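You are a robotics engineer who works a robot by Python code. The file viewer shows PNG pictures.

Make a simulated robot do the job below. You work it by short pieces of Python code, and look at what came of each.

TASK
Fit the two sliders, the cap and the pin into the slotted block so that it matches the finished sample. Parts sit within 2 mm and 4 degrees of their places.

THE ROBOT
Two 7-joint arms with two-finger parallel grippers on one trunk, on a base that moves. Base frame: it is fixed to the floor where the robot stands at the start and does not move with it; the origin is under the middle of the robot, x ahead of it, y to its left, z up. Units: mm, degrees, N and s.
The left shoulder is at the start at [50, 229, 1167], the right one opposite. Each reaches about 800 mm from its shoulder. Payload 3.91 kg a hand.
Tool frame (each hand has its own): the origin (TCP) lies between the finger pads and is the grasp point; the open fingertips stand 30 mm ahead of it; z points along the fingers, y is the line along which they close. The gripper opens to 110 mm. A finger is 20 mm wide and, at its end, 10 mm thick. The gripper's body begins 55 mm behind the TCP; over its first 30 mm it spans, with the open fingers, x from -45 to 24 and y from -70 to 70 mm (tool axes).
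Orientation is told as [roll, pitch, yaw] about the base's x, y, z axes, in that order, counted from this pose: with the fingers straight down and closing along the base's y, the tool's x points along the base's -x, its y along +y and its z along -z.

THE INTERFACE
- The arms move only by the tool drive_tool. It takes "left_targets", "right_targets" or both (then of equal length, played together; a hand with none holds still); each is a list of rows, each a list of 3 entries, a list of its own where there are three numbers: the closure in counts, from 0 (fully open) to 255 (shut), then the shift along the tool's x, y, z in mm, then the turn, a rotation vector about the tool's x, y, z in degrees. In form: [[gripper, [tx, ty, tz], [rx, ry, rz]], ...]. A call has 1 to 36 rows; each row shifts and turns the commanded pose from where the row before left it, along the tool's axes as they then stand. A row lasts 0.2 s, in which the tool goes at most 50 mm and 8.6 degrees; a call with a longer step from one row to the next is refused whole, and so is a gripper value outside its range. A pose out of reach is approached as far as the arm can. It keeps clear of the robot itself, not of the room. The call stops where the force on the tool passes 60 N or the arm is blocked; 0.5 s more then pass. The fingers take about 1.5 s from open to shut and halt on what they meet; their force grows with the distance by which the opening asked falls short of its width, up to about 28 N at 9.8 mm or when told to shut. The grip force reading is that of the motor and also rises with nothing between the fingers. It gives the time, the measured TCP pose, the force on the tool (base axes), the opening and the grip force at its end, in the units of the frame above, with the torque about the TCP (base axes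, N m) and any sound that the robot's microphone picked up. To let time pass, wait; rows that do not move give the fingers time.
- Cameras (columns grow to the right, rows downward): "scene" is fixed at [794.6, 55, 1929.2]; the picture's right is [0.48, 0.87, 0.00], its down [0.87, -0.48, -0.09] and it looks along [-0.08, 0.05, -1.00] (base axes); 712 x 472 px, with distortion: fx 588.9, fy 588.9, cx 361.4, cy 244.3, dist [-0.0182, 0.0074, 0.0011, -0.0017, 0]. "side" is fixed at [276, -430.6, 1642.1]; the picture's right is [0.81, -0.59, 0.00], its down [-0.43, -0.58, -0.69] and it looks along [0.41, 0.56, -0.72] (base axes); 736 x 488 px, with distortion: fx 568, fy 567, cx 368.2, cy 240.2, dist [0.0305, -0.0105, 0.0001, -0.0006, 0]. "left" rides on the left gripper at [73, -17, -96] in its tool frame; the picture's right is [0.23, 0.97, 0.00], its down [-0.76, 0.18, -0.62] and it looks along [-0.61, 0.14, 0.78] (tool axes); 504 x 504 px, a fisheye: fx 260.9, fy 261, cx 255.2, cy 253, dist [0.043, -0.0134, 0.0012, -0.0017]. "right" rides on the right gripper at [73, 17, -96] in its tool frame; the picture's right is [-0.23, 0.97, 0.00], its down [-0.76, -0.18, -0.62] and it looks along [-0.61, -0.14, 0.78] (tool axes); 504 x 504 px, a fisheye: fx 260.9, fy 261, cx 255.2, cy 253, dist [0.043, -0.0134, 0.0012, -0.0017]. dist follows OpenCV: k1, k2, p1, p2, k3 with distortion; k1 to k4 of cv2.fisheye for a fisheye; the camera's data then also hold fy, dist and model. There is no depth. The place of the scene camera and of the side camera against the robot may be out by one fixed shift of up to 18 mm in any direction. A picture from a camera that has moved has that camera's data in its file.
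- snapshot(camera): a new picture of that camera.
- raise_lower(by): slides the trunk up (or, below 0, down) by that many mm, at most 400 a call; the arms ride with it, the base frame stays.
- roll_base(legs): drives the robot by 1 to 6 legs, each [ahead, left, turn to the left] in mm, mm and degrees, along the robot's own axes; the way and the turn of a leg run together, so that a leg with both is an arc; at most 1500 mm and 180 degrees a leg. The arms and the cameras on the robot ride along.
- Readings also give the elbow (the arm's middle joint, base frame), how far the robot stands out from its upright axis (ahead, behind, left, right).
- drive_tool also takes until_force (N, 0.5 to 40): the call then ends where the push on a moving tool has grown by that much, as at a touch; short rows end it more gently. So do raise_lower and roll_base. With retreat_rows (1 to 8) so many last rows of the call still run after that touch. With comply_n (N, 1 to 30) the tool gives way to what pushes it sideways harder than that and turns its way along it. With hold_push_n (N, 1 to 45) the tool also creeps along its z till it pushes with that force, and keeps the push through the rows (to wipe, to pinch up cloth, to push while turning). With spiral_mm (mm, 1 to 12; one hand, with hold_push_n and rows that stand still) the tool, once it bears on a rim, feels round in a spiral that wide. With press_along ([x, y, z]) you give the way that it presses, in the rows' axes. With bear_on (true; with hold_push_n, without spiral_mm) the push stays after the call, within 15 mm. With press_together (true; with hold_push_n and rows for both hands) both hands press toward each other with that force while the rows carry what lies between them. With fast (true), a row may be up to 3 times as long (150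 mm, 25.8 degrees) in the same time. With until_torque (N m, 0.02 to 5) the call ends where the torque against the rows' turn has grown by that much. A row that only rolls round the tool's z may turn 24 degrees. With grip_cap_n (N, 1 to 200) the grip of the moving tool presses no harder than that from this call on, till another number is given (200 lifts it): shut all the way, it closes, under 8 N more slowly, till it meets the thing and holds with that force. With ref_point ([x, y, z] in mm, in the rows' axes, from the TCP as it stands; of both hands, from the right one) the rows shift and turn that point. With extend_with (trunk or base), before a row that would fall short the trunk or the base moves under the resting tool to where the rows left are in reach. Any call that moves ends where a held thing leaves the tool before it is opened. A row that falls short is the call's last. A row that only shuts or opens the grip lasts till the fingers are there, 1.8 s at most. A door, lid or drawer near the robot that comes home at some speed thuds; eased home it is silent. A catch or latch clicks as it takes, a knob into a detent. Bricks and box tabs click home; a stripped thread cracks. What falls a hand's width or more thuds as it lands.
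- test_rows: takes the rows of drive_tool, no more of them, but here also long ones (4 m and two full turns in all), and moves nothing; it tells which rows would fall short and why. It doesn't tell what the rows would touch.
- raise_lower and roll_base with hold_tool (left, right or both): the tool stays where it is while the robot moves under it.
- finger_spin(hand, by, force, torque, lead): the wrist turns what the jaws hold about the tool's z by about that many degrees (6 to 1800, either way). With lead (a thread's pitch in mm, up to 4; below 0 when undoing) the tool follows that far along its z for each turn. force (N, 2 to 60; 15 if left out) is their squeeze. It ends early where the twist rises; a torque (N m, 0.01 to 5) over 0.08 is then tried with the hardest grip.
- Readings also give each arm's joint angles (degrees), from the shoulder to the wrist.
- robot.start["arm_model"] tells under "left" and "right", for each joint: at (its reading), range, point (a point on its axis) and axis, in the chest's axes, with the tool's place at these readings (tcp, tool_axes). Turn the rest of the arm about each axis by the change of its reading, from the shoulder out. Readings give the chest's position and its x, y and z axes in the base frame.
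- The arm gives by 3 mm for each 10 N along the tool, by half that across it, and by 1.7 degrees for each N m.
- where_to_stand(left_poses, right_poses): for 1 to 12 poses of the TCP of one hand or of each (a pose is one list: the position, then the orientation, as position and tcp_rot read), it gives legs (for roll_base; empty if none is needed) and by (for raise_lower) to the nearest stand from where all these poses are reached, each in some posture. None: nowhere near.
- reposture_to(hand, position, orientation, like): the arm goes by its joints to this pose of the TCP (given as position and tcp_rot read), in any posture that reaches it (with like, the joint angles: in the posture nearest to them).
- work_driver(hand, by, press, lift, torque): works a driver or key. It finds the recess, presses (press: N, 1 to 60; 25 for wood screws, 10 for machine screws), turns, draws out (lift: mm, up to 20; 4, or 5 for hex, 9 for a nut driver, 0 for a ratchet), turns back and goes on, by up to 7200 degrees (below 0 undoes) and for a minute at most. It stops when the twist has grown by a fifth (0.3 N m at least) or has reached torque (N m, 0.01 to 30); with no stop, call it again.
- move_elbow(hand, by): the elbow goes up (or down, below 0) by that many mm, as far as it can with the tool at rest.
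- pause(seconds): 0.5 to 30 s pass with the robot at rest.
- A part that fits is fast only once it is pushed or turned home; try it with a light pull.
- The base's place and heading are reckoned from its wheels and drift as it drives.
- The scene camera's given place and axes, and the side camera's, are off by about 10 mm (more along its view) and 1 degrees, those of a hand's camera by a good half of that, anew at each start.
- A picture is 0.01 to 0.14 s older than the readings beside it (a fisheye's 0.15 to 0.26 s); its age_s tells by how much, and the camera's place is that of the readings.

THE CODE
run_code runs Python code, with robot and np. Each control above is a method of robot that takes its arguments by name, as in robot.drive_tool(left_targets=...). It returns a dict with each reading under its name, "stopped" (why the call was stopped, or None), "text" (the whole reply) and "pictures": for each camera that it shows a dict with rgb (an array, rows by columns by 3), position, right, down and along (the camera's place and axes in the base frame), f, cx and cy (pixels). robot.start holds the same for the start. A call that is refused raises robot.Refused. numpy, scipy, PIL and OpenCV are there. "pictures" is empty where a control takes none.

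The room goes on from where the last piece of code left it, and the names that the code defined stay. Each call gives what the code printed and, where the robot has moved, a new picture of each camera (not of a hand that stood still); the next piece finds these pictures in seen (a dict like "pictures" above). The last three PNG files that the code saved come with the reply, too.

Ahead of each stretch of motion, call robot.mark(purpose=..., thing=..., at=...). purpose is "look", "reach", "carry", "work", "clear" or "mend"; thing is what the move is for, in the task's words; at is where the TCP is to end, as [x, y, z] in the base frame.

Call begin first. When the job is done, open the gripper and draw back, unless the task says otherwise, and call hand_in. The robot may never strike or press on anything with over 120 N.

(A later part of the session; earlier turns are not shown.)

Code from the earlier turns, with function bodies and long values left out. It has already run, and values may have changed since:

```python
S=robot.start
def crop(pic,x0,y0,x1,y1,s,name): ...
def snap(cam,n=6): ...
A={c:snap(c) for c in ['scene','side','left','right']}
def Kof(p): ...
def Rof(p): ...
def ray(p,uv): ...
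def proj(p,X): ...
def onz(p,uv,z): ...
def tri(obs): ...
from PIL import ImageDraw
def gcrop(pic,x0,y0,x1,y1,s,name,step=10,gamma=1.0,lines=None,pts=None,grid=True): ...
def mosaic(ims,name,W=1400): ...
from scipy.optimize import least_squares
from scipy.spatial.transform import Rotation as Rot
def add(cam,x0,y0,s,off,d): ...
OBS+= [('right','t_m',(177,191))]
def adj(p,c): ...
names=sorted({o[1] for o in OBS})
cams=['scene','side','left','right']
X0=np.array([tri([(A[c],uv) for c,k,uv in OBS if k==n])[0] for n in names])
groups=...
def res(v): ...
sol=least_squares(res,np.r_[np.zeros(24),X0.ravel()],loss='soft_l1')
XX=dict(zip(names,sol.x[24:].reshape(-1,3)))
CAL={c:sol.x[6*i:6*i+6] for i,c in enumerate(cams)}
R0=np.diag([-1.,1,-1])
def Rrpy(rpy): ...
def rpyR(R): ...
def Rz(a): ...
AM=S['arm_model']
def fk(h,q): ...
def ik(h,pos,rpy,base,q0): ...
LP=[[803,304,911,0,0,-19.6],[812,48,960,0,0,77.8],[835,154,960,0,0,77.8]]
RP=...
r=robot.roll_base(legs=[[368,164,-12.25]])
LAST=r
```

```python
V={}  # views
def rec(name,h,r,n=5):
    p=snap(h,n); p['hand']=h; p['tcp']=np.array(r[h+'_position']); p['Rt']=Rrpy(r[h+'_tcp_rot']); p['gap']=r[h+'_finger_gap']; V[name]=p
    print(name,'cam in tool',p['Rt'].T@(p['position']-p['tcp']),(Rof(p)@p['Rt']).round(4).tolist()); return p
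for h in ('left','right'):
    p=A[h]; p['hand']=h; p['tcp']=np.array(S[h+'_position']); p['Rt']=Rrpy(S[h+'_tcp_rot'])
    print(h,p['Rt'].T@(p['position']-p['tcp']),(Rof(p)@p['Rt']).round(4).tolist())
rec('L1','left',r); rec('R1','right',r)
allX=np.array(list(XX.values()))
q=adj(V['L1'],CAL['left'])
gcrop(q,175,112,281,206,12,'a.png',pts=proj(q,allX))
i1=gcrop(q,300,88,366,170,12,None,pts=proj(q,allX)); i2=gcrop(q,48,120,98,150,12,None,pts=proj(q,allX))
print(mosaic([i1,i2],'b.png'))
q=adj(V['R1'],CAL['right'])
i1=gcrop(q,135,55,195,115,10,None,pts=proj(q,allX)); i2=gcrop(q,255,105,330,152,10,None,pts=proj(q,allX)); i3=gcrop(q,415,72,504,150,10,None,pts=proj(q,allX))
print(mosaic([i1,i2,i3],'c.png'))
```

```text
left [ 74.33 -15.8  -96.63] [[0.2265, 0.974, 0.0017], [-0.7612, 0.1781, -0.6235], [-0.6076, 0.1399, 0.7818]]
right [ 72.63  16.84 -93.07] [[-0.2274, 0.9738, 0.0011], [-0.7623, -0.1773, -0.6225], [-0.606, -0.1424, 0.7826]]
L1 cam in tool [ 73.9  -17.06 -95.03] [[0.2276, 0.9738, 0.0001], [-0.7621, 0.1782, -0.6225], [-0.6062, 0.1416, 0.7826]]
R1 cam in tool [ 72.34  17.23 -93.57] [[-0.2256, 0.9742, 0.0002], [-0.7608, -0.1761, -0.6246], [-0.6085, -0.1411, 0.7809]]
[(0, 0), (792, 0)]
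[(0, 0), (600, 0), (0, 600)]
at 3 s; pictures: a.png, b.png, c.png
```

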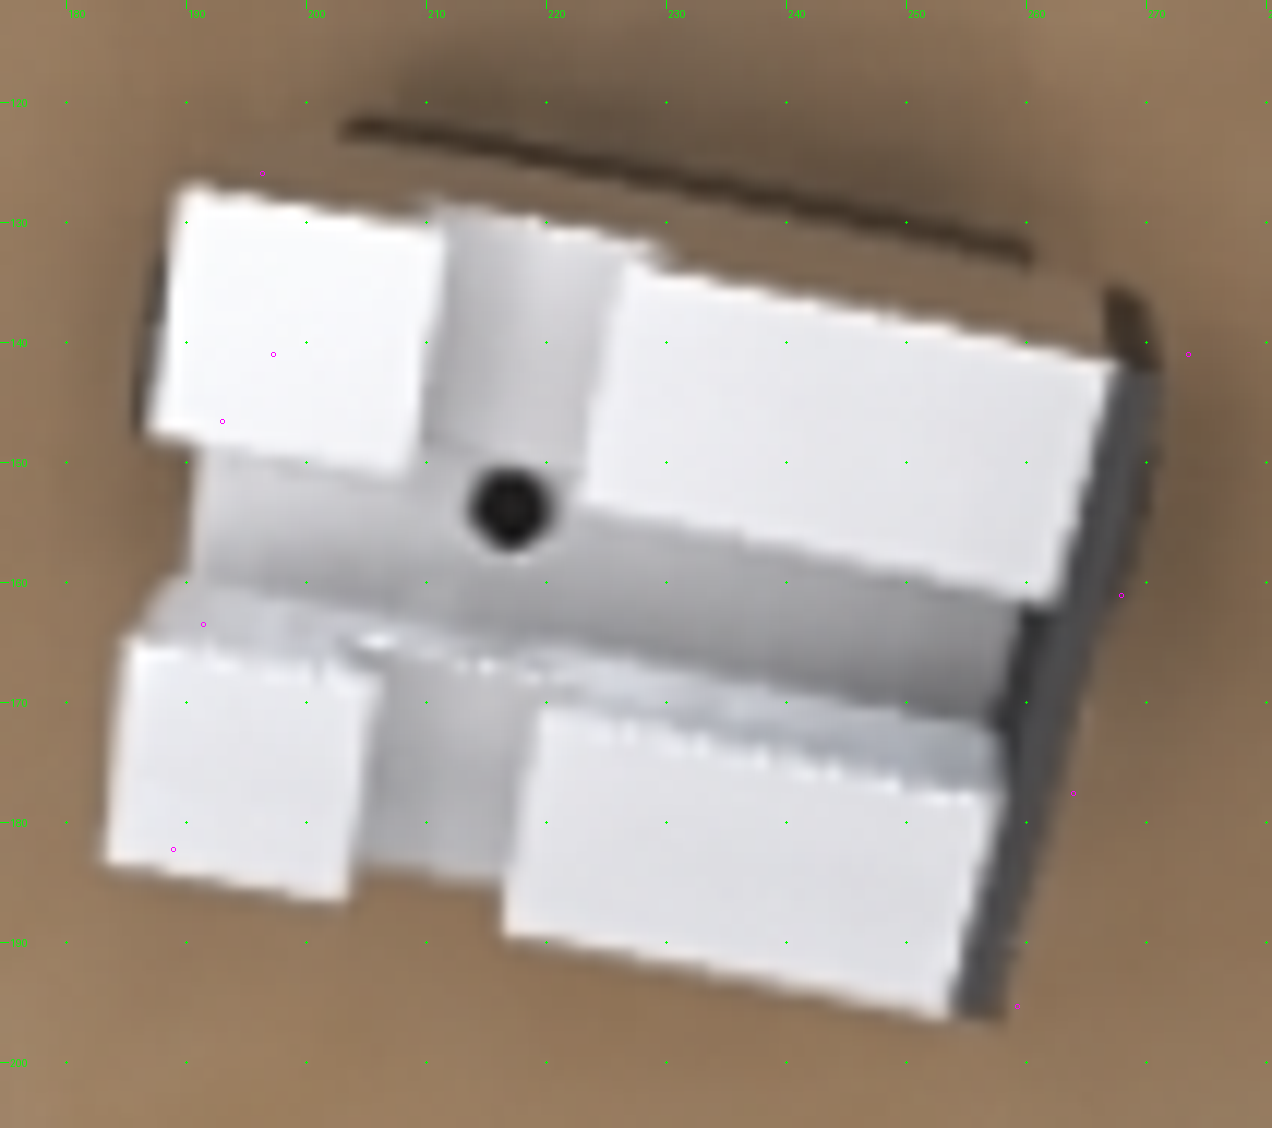

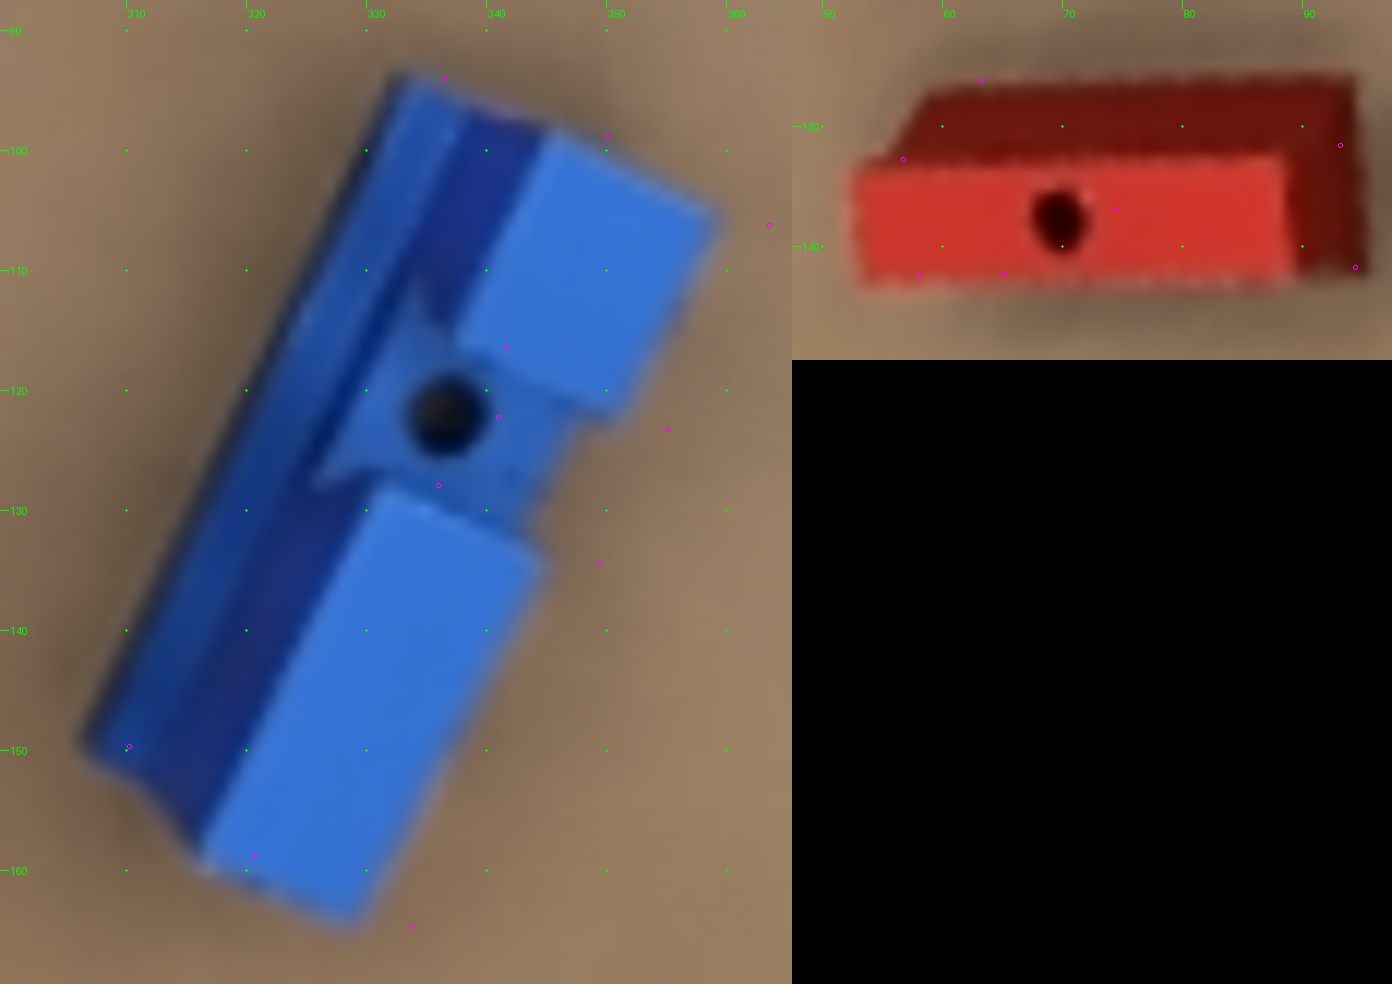

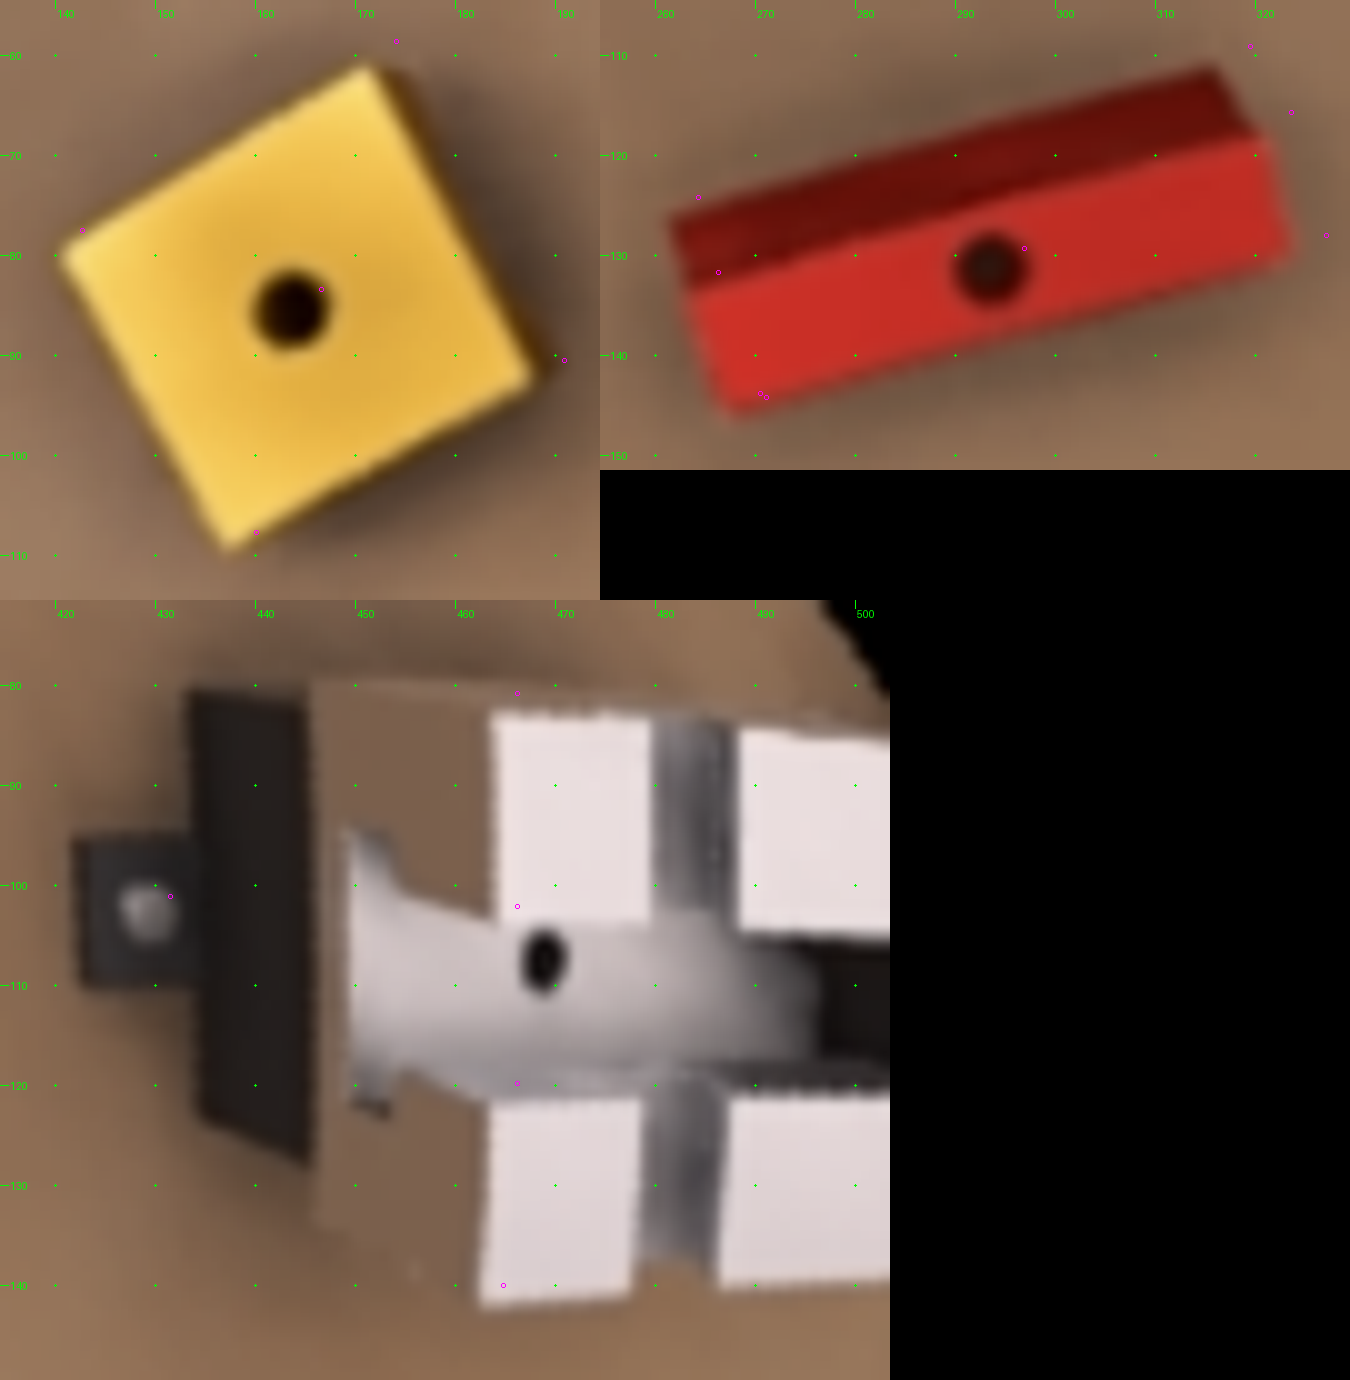

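```python
from scipy.spatial import ConvexHull, cKDTree
from scipy.ndimage import map_coordinates
PR={}; PV={}
def par(n,v,s):
    v=np.atleast_1d(np.array(v,float)); PV[n]=v.copy(); PR[n]=(v.copy(),np.ones(len(v))*np.array(s,float))
for n,v in dict(kx0=-38,kx1=62,khw=40,ksw=12.2,kfw=19.5,kD=30.5,kfh=8,kdw=9.4,kdbw=16,kdd=11,kH=38,
                bx0=-38,bx1=62,bw=11.7,bfw=19,bfh=7,bH=40.5,bnw=9.5,bnbw=16,bnz=20,bnz2=31,
                rl=40,rw=9,rbw=15.5,rh1=11,rH=21,cw=24,cH=20,cg1=12.5,cg2=9.5,cgh=10.5,hr=5,khr=5,pr=11,ph=20,psr=4.5,pl=54).items(): par(n,v,1.5)
def box(x0,x1,y0,y1,z0,z1): return np.array([[x,y,z] for x in(x0,x1) for y in(y0,y1) for z in(z0,z1)],float)
def prismy(xz,y0,y1): return np.array([[x,y,z] for x,z in xz for y in(y0,y1)],float)
def loop(P,closed=True): 
    return [(P[i],P[(i+1)%len(P)]) for i in range(len(P)-(0 if closed else 1))]
def circ(r,z,n=16):
    r=r/np.cos(np.pi/n); return loop([(r*np.cos(a),r*np.sin(a),z) for a in np.arange(n)*2*np.pi/n])
class G: pass
def model(kind,PV,solids=False):
    g=G(); g.__dict__={k:v[0] for k,v in PV.items() if len(v)==1}; E=[];So=[];nc=16
    if kind=='block':
        for s in(1,-1):
            a,b=s*g.ksw,s*g.khw
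            E+=loop([(g.kx0,a,0),(-g.kdw,a,0),(-g.kdw,b,0),(g.kx0,b,0)])+loop([(g.kx1,a,0),(g.kdw,a,0),(g.kdw,b,0),(g.kx1,b,0)])
            E+=loop([(g.kx0,a,0),(g.kx0,a,-g.kD+g.kfh),(g.kx0,s*g.kfw,-g.kD+g.kfh),(g.kx0,s*g.kfw,-g.kD),(g.kx0,0,-g.kD)],False)
            E+=loop([(-g.kdw,b,0),(-g.kdbw,b,-g.kdd),(g.kdbw,b,-g.kdd),(g.kdw,b,0)],False)
            if solids:
                So+=[prismy([(g.kx0,0),(-g.kdw,0),(-g.kdbw,-g.kdd),(g.kx0,-g.kdd)],a,b),prismy([(g.kx1,0),(g.kdw,0),(g.kdbw,-g.kdd),(g.kx1,-g.kdd)],a,b),box(g.kx0,g.kx1,a,b,-g.kD+g.kfh,-g.kdd),box(g.kx0,g.kx1,s*g.kfw,b,-g.kH,-g.kdd)]
        if solids: So+=[box(g.kx0,g.kx1,-g.khw,g.khw,-80,-g.kD),box(g.kx1,g.kx1+6,-g.khw,g.khw,-g.kH,0)]
        E+=circ(g.khr,-g.kD)
    if kind=='blue':
        E+=loop([(g.bx0,-g.bw,g.bH),(-g.bnw,-g.bw,g.bH),(-g.bnw,g.bw,g.bH),(g.bx0,g.bw,g.bH)])+loop([(g.bx1,-g.bw,g.bH),(g.bnw,-g.bw,g.bH),(g.bnw,g.bw,g.bH),(g.bx1,g.bw,g.bH)])
        for s in(1,-1):
            for x in(g.bx0,g.bx1): E+=loop([(x,s*g.bw,g.bH),(x,s*g.bw,g.bfh),(x,s*g.bfw,g.bfh),(x,s*g.bfw,0),(x,0,0)],False)
            E+=[((g.bx0,s*y,z),(g.bx1,s*y,z)) for y,z in((g.bw,g.bfh),(g.bfw,g.bfh),(g.bfw,0))]
            E+=loop([(x,s*g.bw,z) for x,z in((-g.bnw,g.bH),(-g.bnw,g.bnz2),(-g.bnbw,g.bnz),(g.bnbw,g.bnz),(g.bnw,g.bnz2),(g.bnw,g.bH))],False)
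        if solids: So+=[box(g.bx0,g.bx1,-g.bfw,g.bfw,0,g.bfh),box(g.bx0,g.bx1,-g.bw,g.bw,0,g.bnz),prismy([(g.bx0,5),(-g.bnbw-8,5),(-g.bnbw,g.bnz),(-g.bnw,g.bnz2),(-g.bnw,g.bH),(g.bx0,g.bH)],-g.bw,g.bw),prismy([(g.bx1,5),(g.bnbw+8,5),(g.bnbw,g.bnz),(g.bnw,g.bnz2),(g.bnw,g.bH),(g.bx1,g.bH)],-g.bw,g.bw)]
        E+=circ(g.hr,g.bnz)
    if kind=='red':
        pf=[(-g.rbw,0),(-g.rw,g.rh1),(-g.rw,g.rH),(g.rw,g.rH),(g.rw,g.rh1),(g.rbw,0)]
        for x in(-g.rl,g.rl): E+=loop([(x,y,z) for y,z in pf])
        E+=[((-g.rl,y,z),(g.rl,y,z)) for y,z in pf]
        if solids: So+=[box(-g.rl,g.rl,-g.rw,g.rw,0,g.rH),np.array([(x,y,z) for x in(-g.rl,g.rl) for y,z in[pf[0],pf[1],pf[4],pf[5]]])]
        E+=circ(g.hr,g.rH)
    if kind=='cap':
        w=g.cw; E+=loop([(-w,-w,g.cH),(w,-w,g.cH),(w,w,g.cH),(-w,w,g.cH)])
        for s in(1,-1):
            E+=loop([(s*w,y,z) for y,z in((-w,g.cH),(-w,0),(-g.cg1,0),(-g.cg1,g.cgh),(g.cg1,g.cgh),(g.cg1,0),(w,0),(w,g.cH))],False)
            E+=loop([(x,s*w,z) for x,z in((-w,0),(-g.cg2,0),(-g.cg2,g.cgh),(g.cg2,g.cgh),(g.cg2,0),(w,0))],False)
            if solids: So+=[box(s*g.cg2,s*w,t*g.cg1,t*w,0,g.cH) for t in(1,-1)]
        if solids: So+=[box(-w,w,-w,w,g.cgh,g.cH)]
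        E+=circ(g.hr,g.cH)
    if kind=='pin':
        E+=circ(g.pr,g.ph)
        if solids: So+=[np.array([e[0] for e in circ(g.pr-.3,0)+circ(g.pr-.3,g.ph)]),np.array([e[0] for e in circ(g.psr,0)+circ(g.psr,-g.pl)])]
    E=np.array(E,float)
    return (E,So) if solids else E
def T_of(v): # pos + (rx,ry,yaw)
    return Rot.from_euler('xyz',v[3:6],degrees=True).as_matrix(),np.array(v[:3])
def camof(vn,PV=PV): return adj(V[vn],PV['v_'+vn])
MNT={'left':(np.array([73.,-17,-96]),Rof(dict(right=[.2268,.9739,0],down=[-.7612,.1773,-.6238],along=[-.6075,.1415,.7816]))),
     'right':(np.array([73.,17,-96]),Rof(dict(right=[-.2268,.9739,0],down=[-.7612,-.1773,-.6238],along=[-.6075,-.1415,.7816])))}
def mount(h,PV=PV):
    m=PV['m_'+h]; return MNT[h][0]+m[:3], MNT[h][1]@Rot.from_rotvec(np.radians(m[3:])).as_matrix().T
def toolof(vn,PV=PV):
    q=camof(vn,PV); t,Rm=mount(q['hand'],PV); Rt=Rof(q).T@Rm; return Rt,q['position']-Rt@t
def occluded(o,X,hulls,eps=.25):
    d=o-X; L=np.linalg.norm(d,axis=1); d=d/L[:,None]; occ=np.zeros(len(X),bool)
    for H in hulls:
        a=X@H[:,:3].T+H[:,3]+eps*.2; b=d@H[:,:3].T
        with np.errstate(all='ignore'): t=-a/b
        lo=np.where(b<-1e-9,t,-np.inf).max(1); hi=np.where(b>1e-9,t,np.inf).min(1)
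        par_=((np.abs(b)<=1e-9)&(a>0)).any(1)
        occ|=(np.maximum(lo,eps)<np.minimum(hi,L))&~par_
    return occ
def samples(vn,step=2.):
    q=camof(vn); hulls=[]; out=[]
    for kind,key in q['objs']:
        R,t=T_of(PV[key]); hulls+=[ConvexHull(s@R.T+t).equations for s in model(kind,PV,True)[1]]
    fh=[]
    if 'hand' in q:
        Rt,tt=toolof(vn); gp=q['gap']/2
        fh=[ConvexHull(b@Rt.T+tt).equations for s in(1,-1) for b in(box(-13,13,s*(gp-1.5),s*(gp+13),0,33),box(-15,15,s*(gp-1.5),s*(gp+24),-55,8))]+[ConvexHull(box(-60,27,-75,75,-85,-54)@Rt.T+tt).equations]
    for oi,(kind,key) in enumerate(q['objs']):
        R,t=T_of(PV[key]); E=model(kind,PV)@R.T+t
        for ei,(a,b) in enumerate(E):
            L=np.linalg.norm(np.diff(proj(q,[a,b]),axis=0)); isc=ei>=len(E)-16
            n=1 if isc else max(1,int(L/step)); 
            for s in (np.arange(n)+.5)/n: out.append((oi,ei,s,*(a+(b-a)*s),*((b-a)/np.linalg.norm(b-a)),1 if isc or min(s,1-s)*L>2 else 0,isc))
    O=np.array(out,float); X=O[:,3:6]; vis=~occluded(q['position'],X,hulls+fh); O=O[vis]; X=X[vis]
    uv=proj(q,X); tg=proj(q,X+O[:,6:9]*.1)-uv; tg/=np.linalg.norm(tg,axis=1)[:,None]
    H,W=q['rgb'].shape[:2]; ok=(uv[:,0]>4)&(uv[:,0]<W-5)&(uv[:,1]>4)&(uv[:,1]<H-5)
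    if 'hand' in q: ok&=np.hypot(uv[:,0]-255,uv[:,1]-253)<285
    return O[ok],uv[ok],tg[ok]
ME={}
def measure(vn,w=2.,thr=5):
    O,uv,tg=samples(vn); nr=np.c_[-tg[:,1],tg[:,0]]; im=V[vn]['fl']; use=O[:,9]>0
    eid=O[:,0]*1000+np.where(O[:,10]>0,999,O[:,1]); tr=cKDTree(uv)
    for i,nb in enumerate(tr.query_ball_point(uv,2.6)):
        if any(eid[j]!=eid[i] for j in nb): use[i]=False
    O,uv,tg,nr=O[use],uv[use],tg[use],nr[use]
    s=np.arange(-w-1.5,w+1.51,.25); prof=0
    for a in(-.7,0,.7):
        Pp=uv[:,None]+nr[:,None]*s[None,:,None]+tg[:,None]*a
        prof=prof+np.stack([map_coordinates(im[...,c],[Pp[...,1],Pp[...,0]],order=1) for c in range(3)],-1)/3
    gv=prof[:,6:]-prof[:,:-6]; g=np.linalg.norm(gv,axis=2)/1.5; sg=s[3:-3]; rows=[]
    for i in range(len(uv)):
        k=[j for j in range(2,len(sg)-2) if g[i,j]>=g[i,j-1] and g[i,j]>g[i,j+1] and g[i,j]>thr]
        if not k: continue
        j=max(k,key=lambda j:g[i,j]*np.exp(-(sg[j]/w)**2/2)); c=np.polyfit(sg[j-2:j+3],g[i,j-2:j+3],2)
        if c[0]>=0: continue
        x=np.clip(-c[1]/2/c[0],sg[j]-.3,sg[j]+.3); lum=prof[i].mean(1); l0=lum[max(0,j-3)]; l1=lum[min(len(lum)-1,j+9)]
        rows.append((*O[i,:3],*(uv[i]+nr[i]*x),*nr[i],min(1,g[i,j]/25),(l1-l0)/(l1+l0+1)))
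    ME[vn]=np.array(rows); return len(rows)
def vres(vn,PV,cache):
    M=ME[vn]; q=camof(vn,PV); X=np.zeros((len(M),3))
    for oi,(kind,key) in enumerate(q['objs']):
        m=M[:,0]==oi
        if kind not in cache: cache[kind]=model(kind,PV)
        E=cache[kind][M[m,1].astype(int)]; R,t=T_of(PV[key]); X[m]=(E[:,0]+(E[:,1]-E[:,0])*M[m,2:3])@R.T+t
    e=((proj(q,X)-M[:,3:5])*M[:,5:7]).sum(1)+PV['be_'+q['cam']][0]*M[:,8]
    return e,M[:,7]
def rv(R): return np.degrees(Rot.from_matrix(R).as_rotvec())
def allres(PV,views,free):
    r=[]; cache={}
    for vn in views:
        e,w=vres(vn,PV,cache); e=np.sign(e)*.3*np.sqrt(np.log1p((e/.3)**2)); r.append(e*w/.6)
        p=V[vn]
        if 'hand' in p and not p.get('old'):
            c=PV['v_'+vn]; ee=PV['e_'+p['hand']]
            r.append((c[:3]-p['Rt']@ee[:3])/.6); r.append((c[3:]-p['Rt']@ee[3:])/.12)
            Rt,tt=toolof(vn,PV); r.append((tt-p['tcp'])/.6); r.append(rv(Rt@p['Rt'].T)/.12)
    for n in free: r.append((PV[n]-PR[n][0])/PR[n][1])
    for f in EXTRA.values(): r.append(np.atleast_1d(f(PV)))
    return np.concatenate(r)
EXTRA={}
def solve(views,free,ws=(3,2,1.5),nit=4,quiet=False):
    for w in ws:
        for vn in views: measure(vn,w)
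        for it in range(nit):
            r0=allres(PV,views,free); J=[]
            for n in free:
                for i in range(len(PV[n])):
                    PV[n][i]+=1e-3; J.append((allres(PV,views,free)-r0)/1e-3); PV[n][i]-=1e-3
            J=np.array(J).T; Hs=J.T@J; d=-np.linalg.solve(Hs,J.T@r0); old={n:PV[n].copy() for n in free}
            for st in(1,.5,.25,.1,0):
                k=0
                for n in free: PV[n]=old[n]+st*d[k:k+len(old[n])]; k+=len(old[n])
                if (allres(PV,views,free)**2).sum()<=(r0**2).sum(): break
    sd=np.sqrt(np.diag(np.linalg.inv(Hs))); k=0
    if not quiet:
        for vn in views: e,w=vres(vn,PV,{}); print(vn,len(e),'med',np.median(abs(e)).round(2),end='; ')
        print()
        for n in free:
            if len(PV[n])==1: print(f'{n}={PV[n][0]:.2f}({sd[k]:.2f})',end=' ')
            else: print('\n',n,PV[n],'+-',sd[k:k+len(PV[n])],end='')
            k+=len(PV[n])
        print()
def show(vn,x0,y0,x1,y1,s,name,gamma=1.):
    O,uv,tg=samples(vn,1.5); im=gcrop(V[vn],x0,y0,x1,y1,s,None,grid=False,gamma=gamma); d=ImageDraw.Draw(im)
    for u,v in uv: X,Y=(u-x0+.5)*s,(v-y0+.5)*s; d.rectangle([X-.6,Y-.6,X+.6,Y+.6],fill=(0,255,0))
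    if name: im.save(name)
    return im
# start values
for c in cams: par('be_'+c,0,.5)
for h in('left','right'): par('m_'+h,np.zeros(6),[3,3,3,.5,.5,.5]); par('e_'+h,np.zeros(6),[4,4,4,.6,.6,.6])
fl=[30,30,30,.01,.01,5]
kh=(XX['k_on']+XX['k_of'])/2+Rz(77.8)@[38,0,0]
par('K',[*kh,0,0,77.8],fl); par('B0',[*XX['b_h'][:2],848.5,0,0,-19.6],fl); par('R0',[*XX['r_h'][:2],848.5,0,0,-98.5],fl); par('C0',[*XX['c_h'][:2],848.5,0,0,86.7],fl)
EXTRA['table']=lambda P:np.array([P['B0'][2]-P['R0'][2],P['B0'][2]-P['C0'][2]])/.05
OB0=[('block','K'),('blue','B0'),('red','R0'),('cap','C0')]
for c in('scene','side'):
    V[c]=A[c]; V[c]['cam']=c; V[c]['objs']=OB0; par('v_'+c,np.zeros(6),[20,20,20,1.2,1.2,1.2]); PV['v_'+c]=CAL[c].copy()
def pnp(vn,X,uv):
    s=least_squares(lambda c:np.r_[(proj(adj(V[vn],c),X)-uv).ravel(),c[:3]/10,c[3:]/1],np.zeros(6)); PV['v_'+vn]=s.x; print(vn,s.x,abs(s.fun[:-6]).max())
def px(x0,y0,s,off,L): return [(x0+(X-off[0])/s-.5,y0+(Y-off[1])/s-.5) for X,Y in L]
def reg(vn,objs):
    V[vn]['cam']=V[vn]['hand']; V[vn]['objs']=objs; par('v_'+vn,np.zeros(6),[30,30,30,5,5,5])
    e=PV['e_'+V[vn]['hand']]; PV['v_'+vn]=np.r_[V[vn]['Rt']@e[:3],V[vn]['Rt']@e[3:]]
reg('L1',OB0); reg('R1',OB0)
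pnp('L1',[XX[k] for k in['k_on','k_en','k_of','k_ef','b_sm','b_sp','b_lm','b_lp','r_h']],px(175,112,12,(0,0),[(178,186),(1117,363),(103,862),(950,1018)])+px(300,88,12,(0,0),[(550,128),(720,208),(198,868),(358,930)])+px(48,120,12,(792,0),[(1060,220)]))
pnp('R1',[XX[k] for k in['c_h','c_mn','c_pf','r_h','k_on','k_of','k_scr']],px(135,55,10,(0,0),[(291,309),(60,254),(535,380)])+px(255,105,10,(600,0),[(991,269)])+px(415,72,10,(0,600),[(490,712),(478,1308),(148,912)]))
import time; t0=time.time()
DIM=[k for k in 'kx0 kx1 khw ksw kfw kD kfh kdw kdbw kdd bx0 bx1 bw bfw bfh bH bnw bnbw bnz bnz2 rl rw rbw rh1 rH cw cH cg1 cg2 cgh hr khr'.split()]
vs=['scene','side','L1','R1']
for v in('L1','R1'): V[v]['old']=True
solve(vs,DIM+['be_'+c for c in cams]+['K','B0','R0','C0']+['v_'+v for v in vs],ws=(2,1.5),nit=3)
print(time.time()-t0)
mosaic([show('L1',175,88,366,206,7,None),show('side',320,160,458,250,8,None)],'a.png')
```

```text
L1 [-2.54  9.   -2.78  0.08  0.24  0.78] 0.9140788254575227
R1 [ 0.29  5.17 -0.43  0.11  0.07 -0.07] 0.27960528353540326
scene 317 med 0.07; side 301 med 0.06; L1 312 med 0.09; R1 198 med 0.07; 
kx0=-37.98(0.41) kx1=62.06(0.62) khw=39.93(0.39) ksw=12.03(0.15) kfw=19.50(1.50) kD=32.23(0.48) kfh=8.00(1.50) kdw=9.20(0.17) kdbw=16.00(1.50) kdd=11.72(0.81) bx0=-37.59(0.52) bx1=62.08(0.71) bw=11.63(0.16) bfw=19.48(0.83) bfh=8.03(1.07) bH=41.34(0.77) bnw=9.55(0.39) bnbw=16.00(1.50) bnz=19.17(0.84) bnz2=31.00(1.50) rl=39.86(0.42) rw=8.78(0.19) rbw=15.50(0.23) rh1=11.18(0.71) rH=21.21(0.52) cw=23.67(0.26) cH=19.78(0.73) cg1=12.50(1.50) cg2=9.50(1.50) cgh=10.50(1.50) hr=5.17(0.16) khr=4.92(0.24) be_scene=-0.12(0.14) be_side=-0.29(0.14) be_left=-0.18(0.19) be_right=-0.35(0.16) 
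 K [832.78 143.6  935.91   0.     0.    78.37] +- [ 9.8   9.64 10.02  0.01  0.01  0.71]
 B0 [783.05 318.68 856.45   0.     0.   -19.2 ] +- [10.52 10.04 10.31  0.01  0.01  0.73]
 R0 [ 791.36 -114.21  856.44   -0.      0.    -97.91] +- [ 9.48  9.39 10.31  0.01  0.01  0.73]
 C0 [ 657.37 -234.9   856.45   -0.     -0.     86.92] +- [ 9.58  9.43 10.31  0.01  0.01  0.8 ]
 v_scene [ 11.05  -0.72 -11.69   1.23   0.37   0.55] +- [10.25 10.24 10.81  0.28  0.32  0.7 ]
 v_side [ 9.26 -8.15  1.04  0.28  0.17 -0.13] +- [11.08 11.04 10.39  0.21  0.3   0.69]
 v_L1 [ 0.77 15.05  3.8   0.37  0.52  1.67] +- [9.88 9.57 9.36 0.19 0.34 0.7 ]
 v_R1 [ 7.77 14.83  3.95  0.31  0.35  0.55] +- [9.4  9.3  9.38 0.22 0.33 0.7 ]
0.760779857635498
at 3 s; pictures: a.png
```

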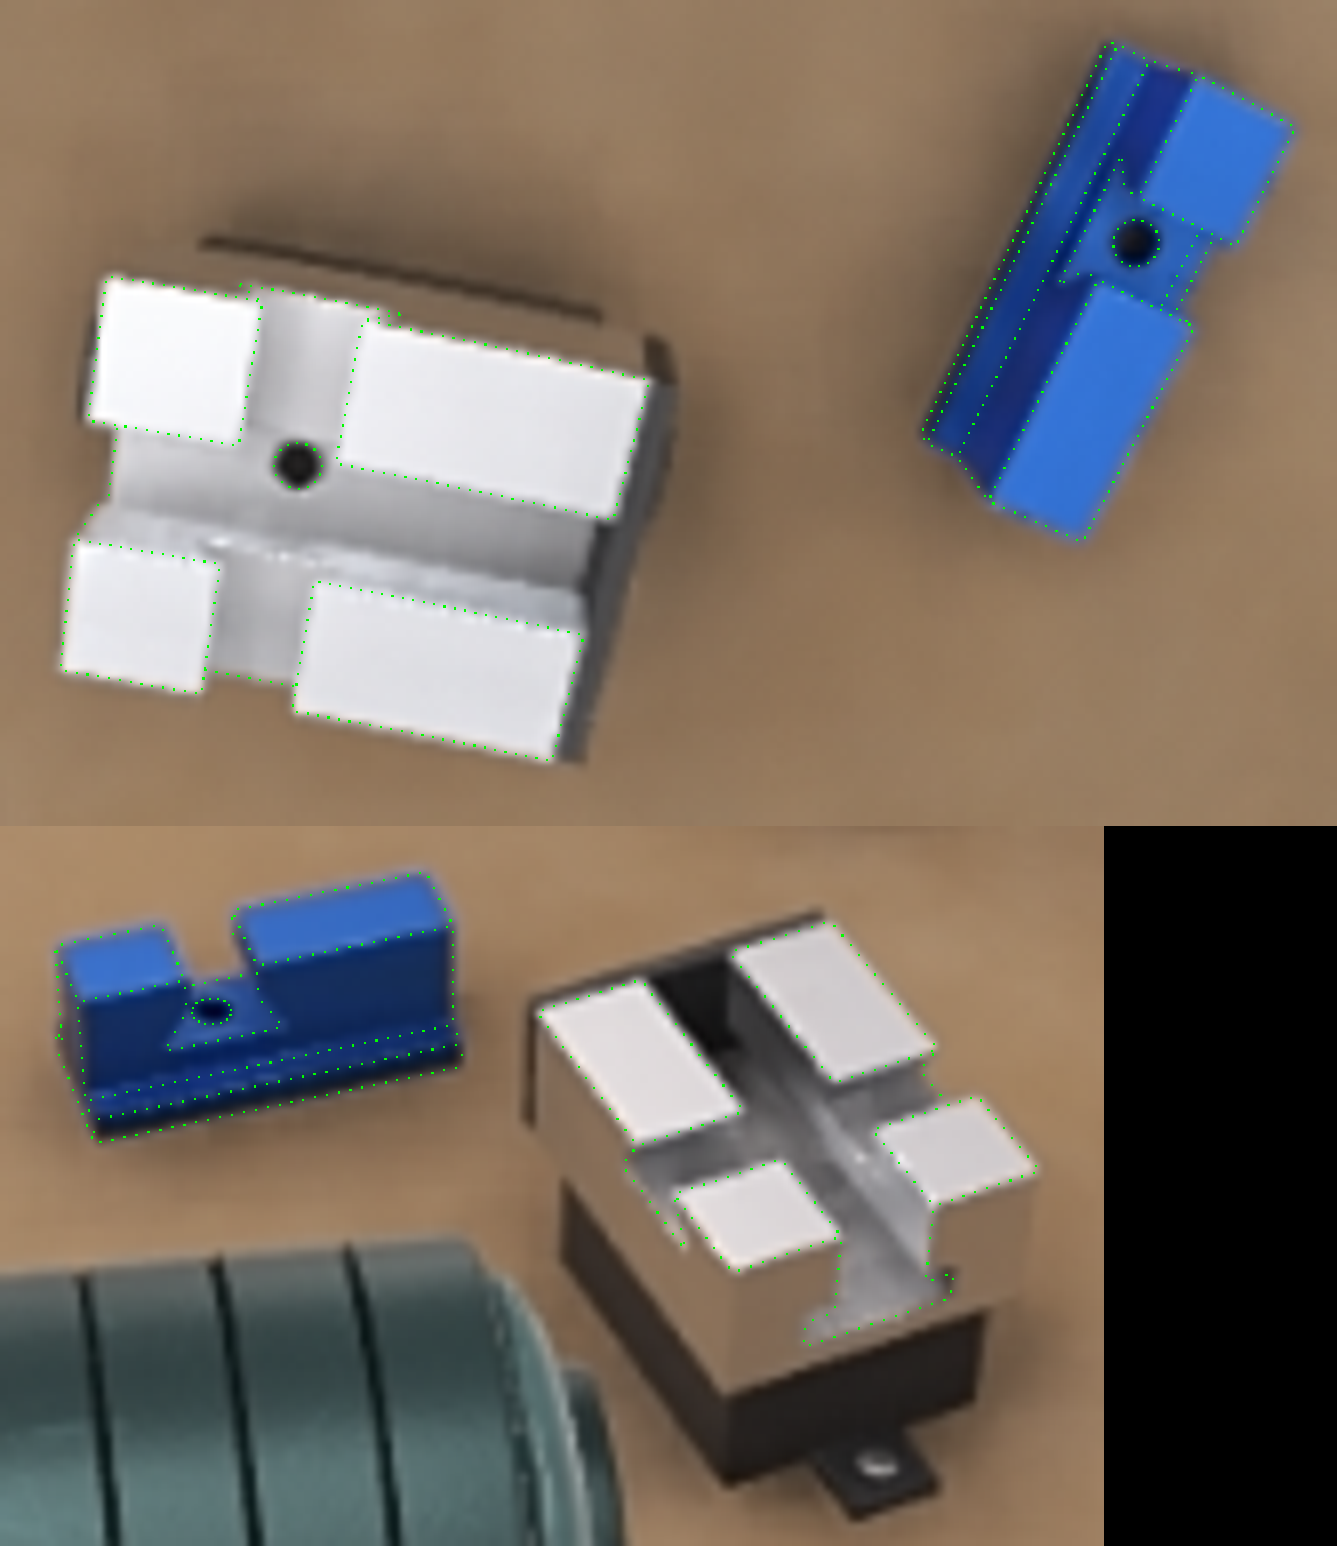

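```python
for v in('L1','R1'): V[v]['old']=False
CALP=['m_left','m_right','e_left','e_right']; BE=['be_'+c for c in cams]
solve(vs,DIM+BE+CALP+['K','B0','R0','C0']+['v_'+v for v in vs],ws=(1.5,1.5),nit=12)
CMD={h:(np.array(LAST[h+'_position']),Rrpy(LAST[h+'_tcp_rot'])) for h in('left','right')}
GR={'left':0,'right':0}
def cnt(gap): return int(round(np.clip(255*(1-gap/110),0,255)))
from scipy.spatial.transform import Slerp
def path(h,wps,grip=None,vmax=40,wmax=7.5,blend=25,n=None):
    # wps: list of (pos,R); smooth, eased path from the commanded pose
    Pp=np.array([CMD[h][0]]+[w[0] for w in wps],float); Rs=[CMD[h][1]]+[w[1] for w in wps]
    seg=[max(np.linalg.norm(Pp[i+1]-Pp[i]),np.linalg.norm(rv(Rs[i].T@Rs[i+1]))*vmax/wmax,1e-3) for i in range(len(wps))]
    s=np.r_[0,np.cumsum(seg)]; L=s[-1]; sl=Slerp(s,Rot.from_matrix(Rs))
    if n is None: n=int(np.ceil(L/vmax))+(2 if L>vmax*.6 else 0)
    w=np.minimum(np.minimum(np.arange(n)+1,n-np.arange(n))/3,1); t=np.minimum(np.cumsum(w)/w.sum()*L,L)
    at=lambda x:np.array([np.interp(x,s,Pp[:,k]) for k in range(3)])
    out=[]
    for i,x in enumerate(t):
        b=min(blend,x,L-x); p=np.mean([at(x+o*b) for o in np.linspace(-1,1,9)],0)
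        g=GR[h] if grip is None else int(round(GR[h]+(grip-GR[h])*min(1,(i+1)/max(1,n-1))))
        out.append((p,sl([x]).as_matrix()[0],g))
    return out
def torows(h,poses):
    p,R=CMD[h]; rows=[]
    for q,Q,g in poses: rows.append([int(g),(R.T@(q-p)).tolist(),rv(R.T@Q).tolist()]); p,R=q,Q
    return rows
def brief(r,h):
    print('t',r['t'],'stop',r['stopped'],h,r[h+'_position'],r[h+'_tcp_rot'],'F',r[h+'_contact_force'],'T',r[h+'_ft_torque'],'gap',r[h+'_finger_gap'],r[h+'_grasp_force'],'| cmd',CMD[h][0],rpyR(CMD[h][1]),'chest',r.get('chest position'))
def go(**kw):
    global LAST
    ps={h:kw.pop(h) for h in('left','right') if h in kw}
    r=robot.drive_tool(**{h+'_targets':torows(h,p) for h,p in ps.items()},**kw); LAST=r
    for h,p in ps.items():
        GR[h]=p[-1][2]
        CMD[h]=(np.array(p[-1][0]),p[-1][1]) if r['stopped'] is None else (np.array(r[h+'_position']),CMD[h][1] if np.allclose(CMD[h][1],p[-1][1]) else Rrpy(r[h+'_tcp_rot']))
        brief(r,h)
    return r
def Ry_(yaw): return Rrpy([0,0,yaw])
RB,tB=T_of(PV['B0']); gB=tB+RB@[20.5,0,PV['bH'][0]-8+30]; print(gB)
pl=path('left',[(gB+[0,0,70],Ry_(PV['B0'][5])),(gB+[0,0,45],Ry_(PV['B0'][5]))],grip=cnt(50))
print(len(pl),robot.test_rows(left_targets=torows('left',pl))['text'])
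```

```text
scene 304 med 0.07; side 348 med 0.07; L1 318 med 0.08; R1 198 med 0.07; 
kx0=-37.94(0.33) kx1=62.00(0.51) khw=39.93(0.31) ksw=12.04(0.13) kfw=19.50(1.50) kD=32.20(0.44) kfh=8.00(1.50) kdw=9.20(0.16) kdbw=16.00(1.50) kdd=11.68(0.78) bx0=-37.55(0.48) bx1=61.94(0.62) bw=11.63(0.16) bfw=19.93(0.37) bfh=7.97(0.54) bH=41.07(0.58) bnw=9.56(0.37) bnbw=16.00(1.50) bnz=18.90(0.73) bnz2=31.00(1.50) rl=39.85(0.36) rw=8.76(0.18) rbw=15.48(0.20) rh1=11.11(0.71) rH=21.23(0.51) cw=23.66(0.22) cH=19.79(0.70) cg1=12.50(1.50) cg2=9.50(1.50) cgh=10.50(1.50) hr=5.17(0.16) khr=4.95(0.23) be_scene=-0.11(0.14) be_side=-0.33(0.13) be_left=-0.19(0.18) be_right=-0.35(0.15) 
 m_left [ 1.33  0.25  0.3  -0.13  0.39 -0.6 ] +- [1.99 2.1  1.82 0.19 0.25 0.26]
 m_right [-1.35  0.77  0.73 -0.14  0.1   0.4 ] +- [1.99 2.08 1.82 0.2  0.25 0.26]
 e_left [ 0.43  0.26 -0.67 -0.16  0.31 -0.56] +- [2.03 2.14 1.85 0.2  0.25 0.27]
 e_right [-0.75  0.58 -1.64 -0.17  0.16  0.48] +- [2.02 2.12 1.85 0.2  0.26 0.26]
 K [832.07 126.14 933.69   0.     0.    77.34] +- [2.26 2.06 2.89 0.01 0.01 0.27]
 B0 [785.76 301.69 854.47   0.     0.   -20.18] +- [2.49 2.89 3.37 0.01 0.01 0.32]
 R0 [ 786.16 -130.9   854.47    0.      0.    -98.94] +- [2.28 2.21 3.37 0.01 0.01 0.33]
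 C0 [ 650.02 -249.04  854.47   -0.     -0.     85.87] +- [2.41 2.77 3.37 0.01 0.01 0.47]
 v_scene [  6.39 -14.46 -14.66   1.06   0.22  -0.5 ] +- [5.11 4.42 5.13 0.25 0.29 0.25]
 v_side [ -2.29 -14.35  -1.06   0.2    0.12  -1.18] +- [5.3  4.79 5.62 0.19 0.28 0.26]
 v_L1 [-0.37  0.36  0.68  0.24  0.27  0.59] +- [1.98 2.1  1.79 0.16 0.24 0.25]
 v_R1 [ 0.89  0.39  1.68  0.21  0.12 -0.5 ] +- [1.97 2.08 1.79 0.18 0.24 0.24]
[805.   294.62 917.54]
9 every row is in reach
at 3 s; pictures: scene, side
```

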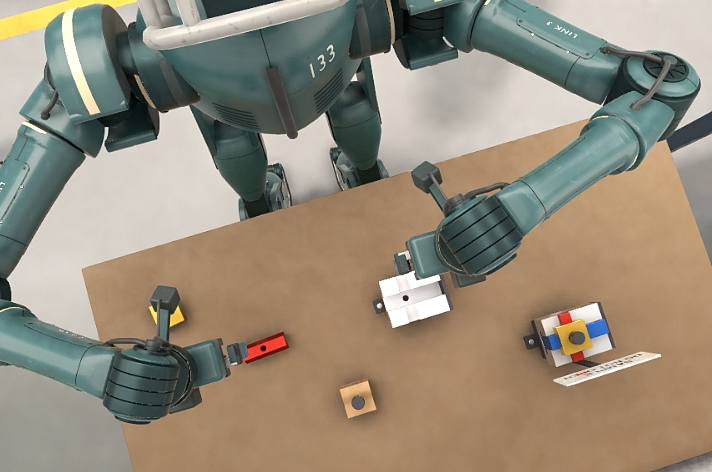

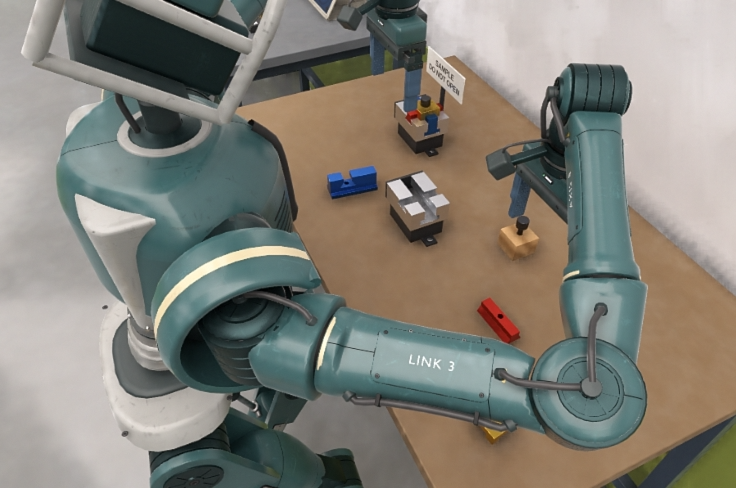

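```python
robot.mark(purpose='reach',thing='blue slider',at=gB.tolist())
r=go(left=path('left',[(gB+[0,0,70],Ry_(PV['B0'][5])),(gB+[0,0,35],Ry_(PV['B0'][5]))],grip=cnt(46)))
print(r['text'])
rec('L2','left',r); reg('L2',OB0)
show('L2',0,60,340,280,4,'a.png')
```

```text
t 5.1 stop None left [805.7, 295.5, 952.4] [0.0, 0.0, -20.2] F [-0.6, 0.5, -0.4] T [-0.02, 0.02, -0.02] gap 46.2 0.1 | cmd [805.   294.62 952.54] [  0.     0.   -20.18] chest [387.6, 122.2, 1167.6]
t: 5.1
left_position: [805.7, 295.5, 952.4]
left_tcp_rot: [0.0, 0.0, -20.2]
left_contact_force: [-0.6, 0.5, -0.4]
left_ft_torque: [-0.02, 0.02, -0.02]
left_finger_gap: 46.2
left_grasp_force: 0.1
left_joint angles: [92.3, 67.1, -97.7, 124.6, -92.3, 84.8, -129.3]
left_elbow: [690.4, 572.9, 1171.2]
right_position: [762.8, -177.8, 1130.0]
right_tcp_rot: [0.1, 0.0, -13.6]
right_contact_force: [-0.1, -0.9, -0.1]
right_ft_torque: [0.03, 0.01, 0.0]
right_finger_gap: 110.2
right_grasp_force: 0.0
right_joint angles: [95.9, 44.6, -69.6, 102.1, -80.0, 112.9, -119.6]
right_elbow: [560.0, -365.8, 1200.7]
left joints allow a turn about the tool's z of: [40.0, -300.0]
trunk travel left (down, up): [-387.0, 116.0]
robot x, y, heading: [389.5, 124.8, -13.4]
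stands out: [482.0, 295.0, 570.0, 503.0]
chest position: [387.6, 122.2, 1167.6]
chest axes: [[0.9724, -0.2332, 0.0], [0.2332, 0.9724, 0.0], [0.0, 0.0, 1.0]]
L2 cam in tool [ 75.19 -16.9  -96.5 ] [[0.2263, 0.9741, 0.002], [-0.762, 0.1783, -0.6226], [-0.6068, 0.1393, 0.7826]]
at 5 s; pictures: scene, left, side, a.png
```

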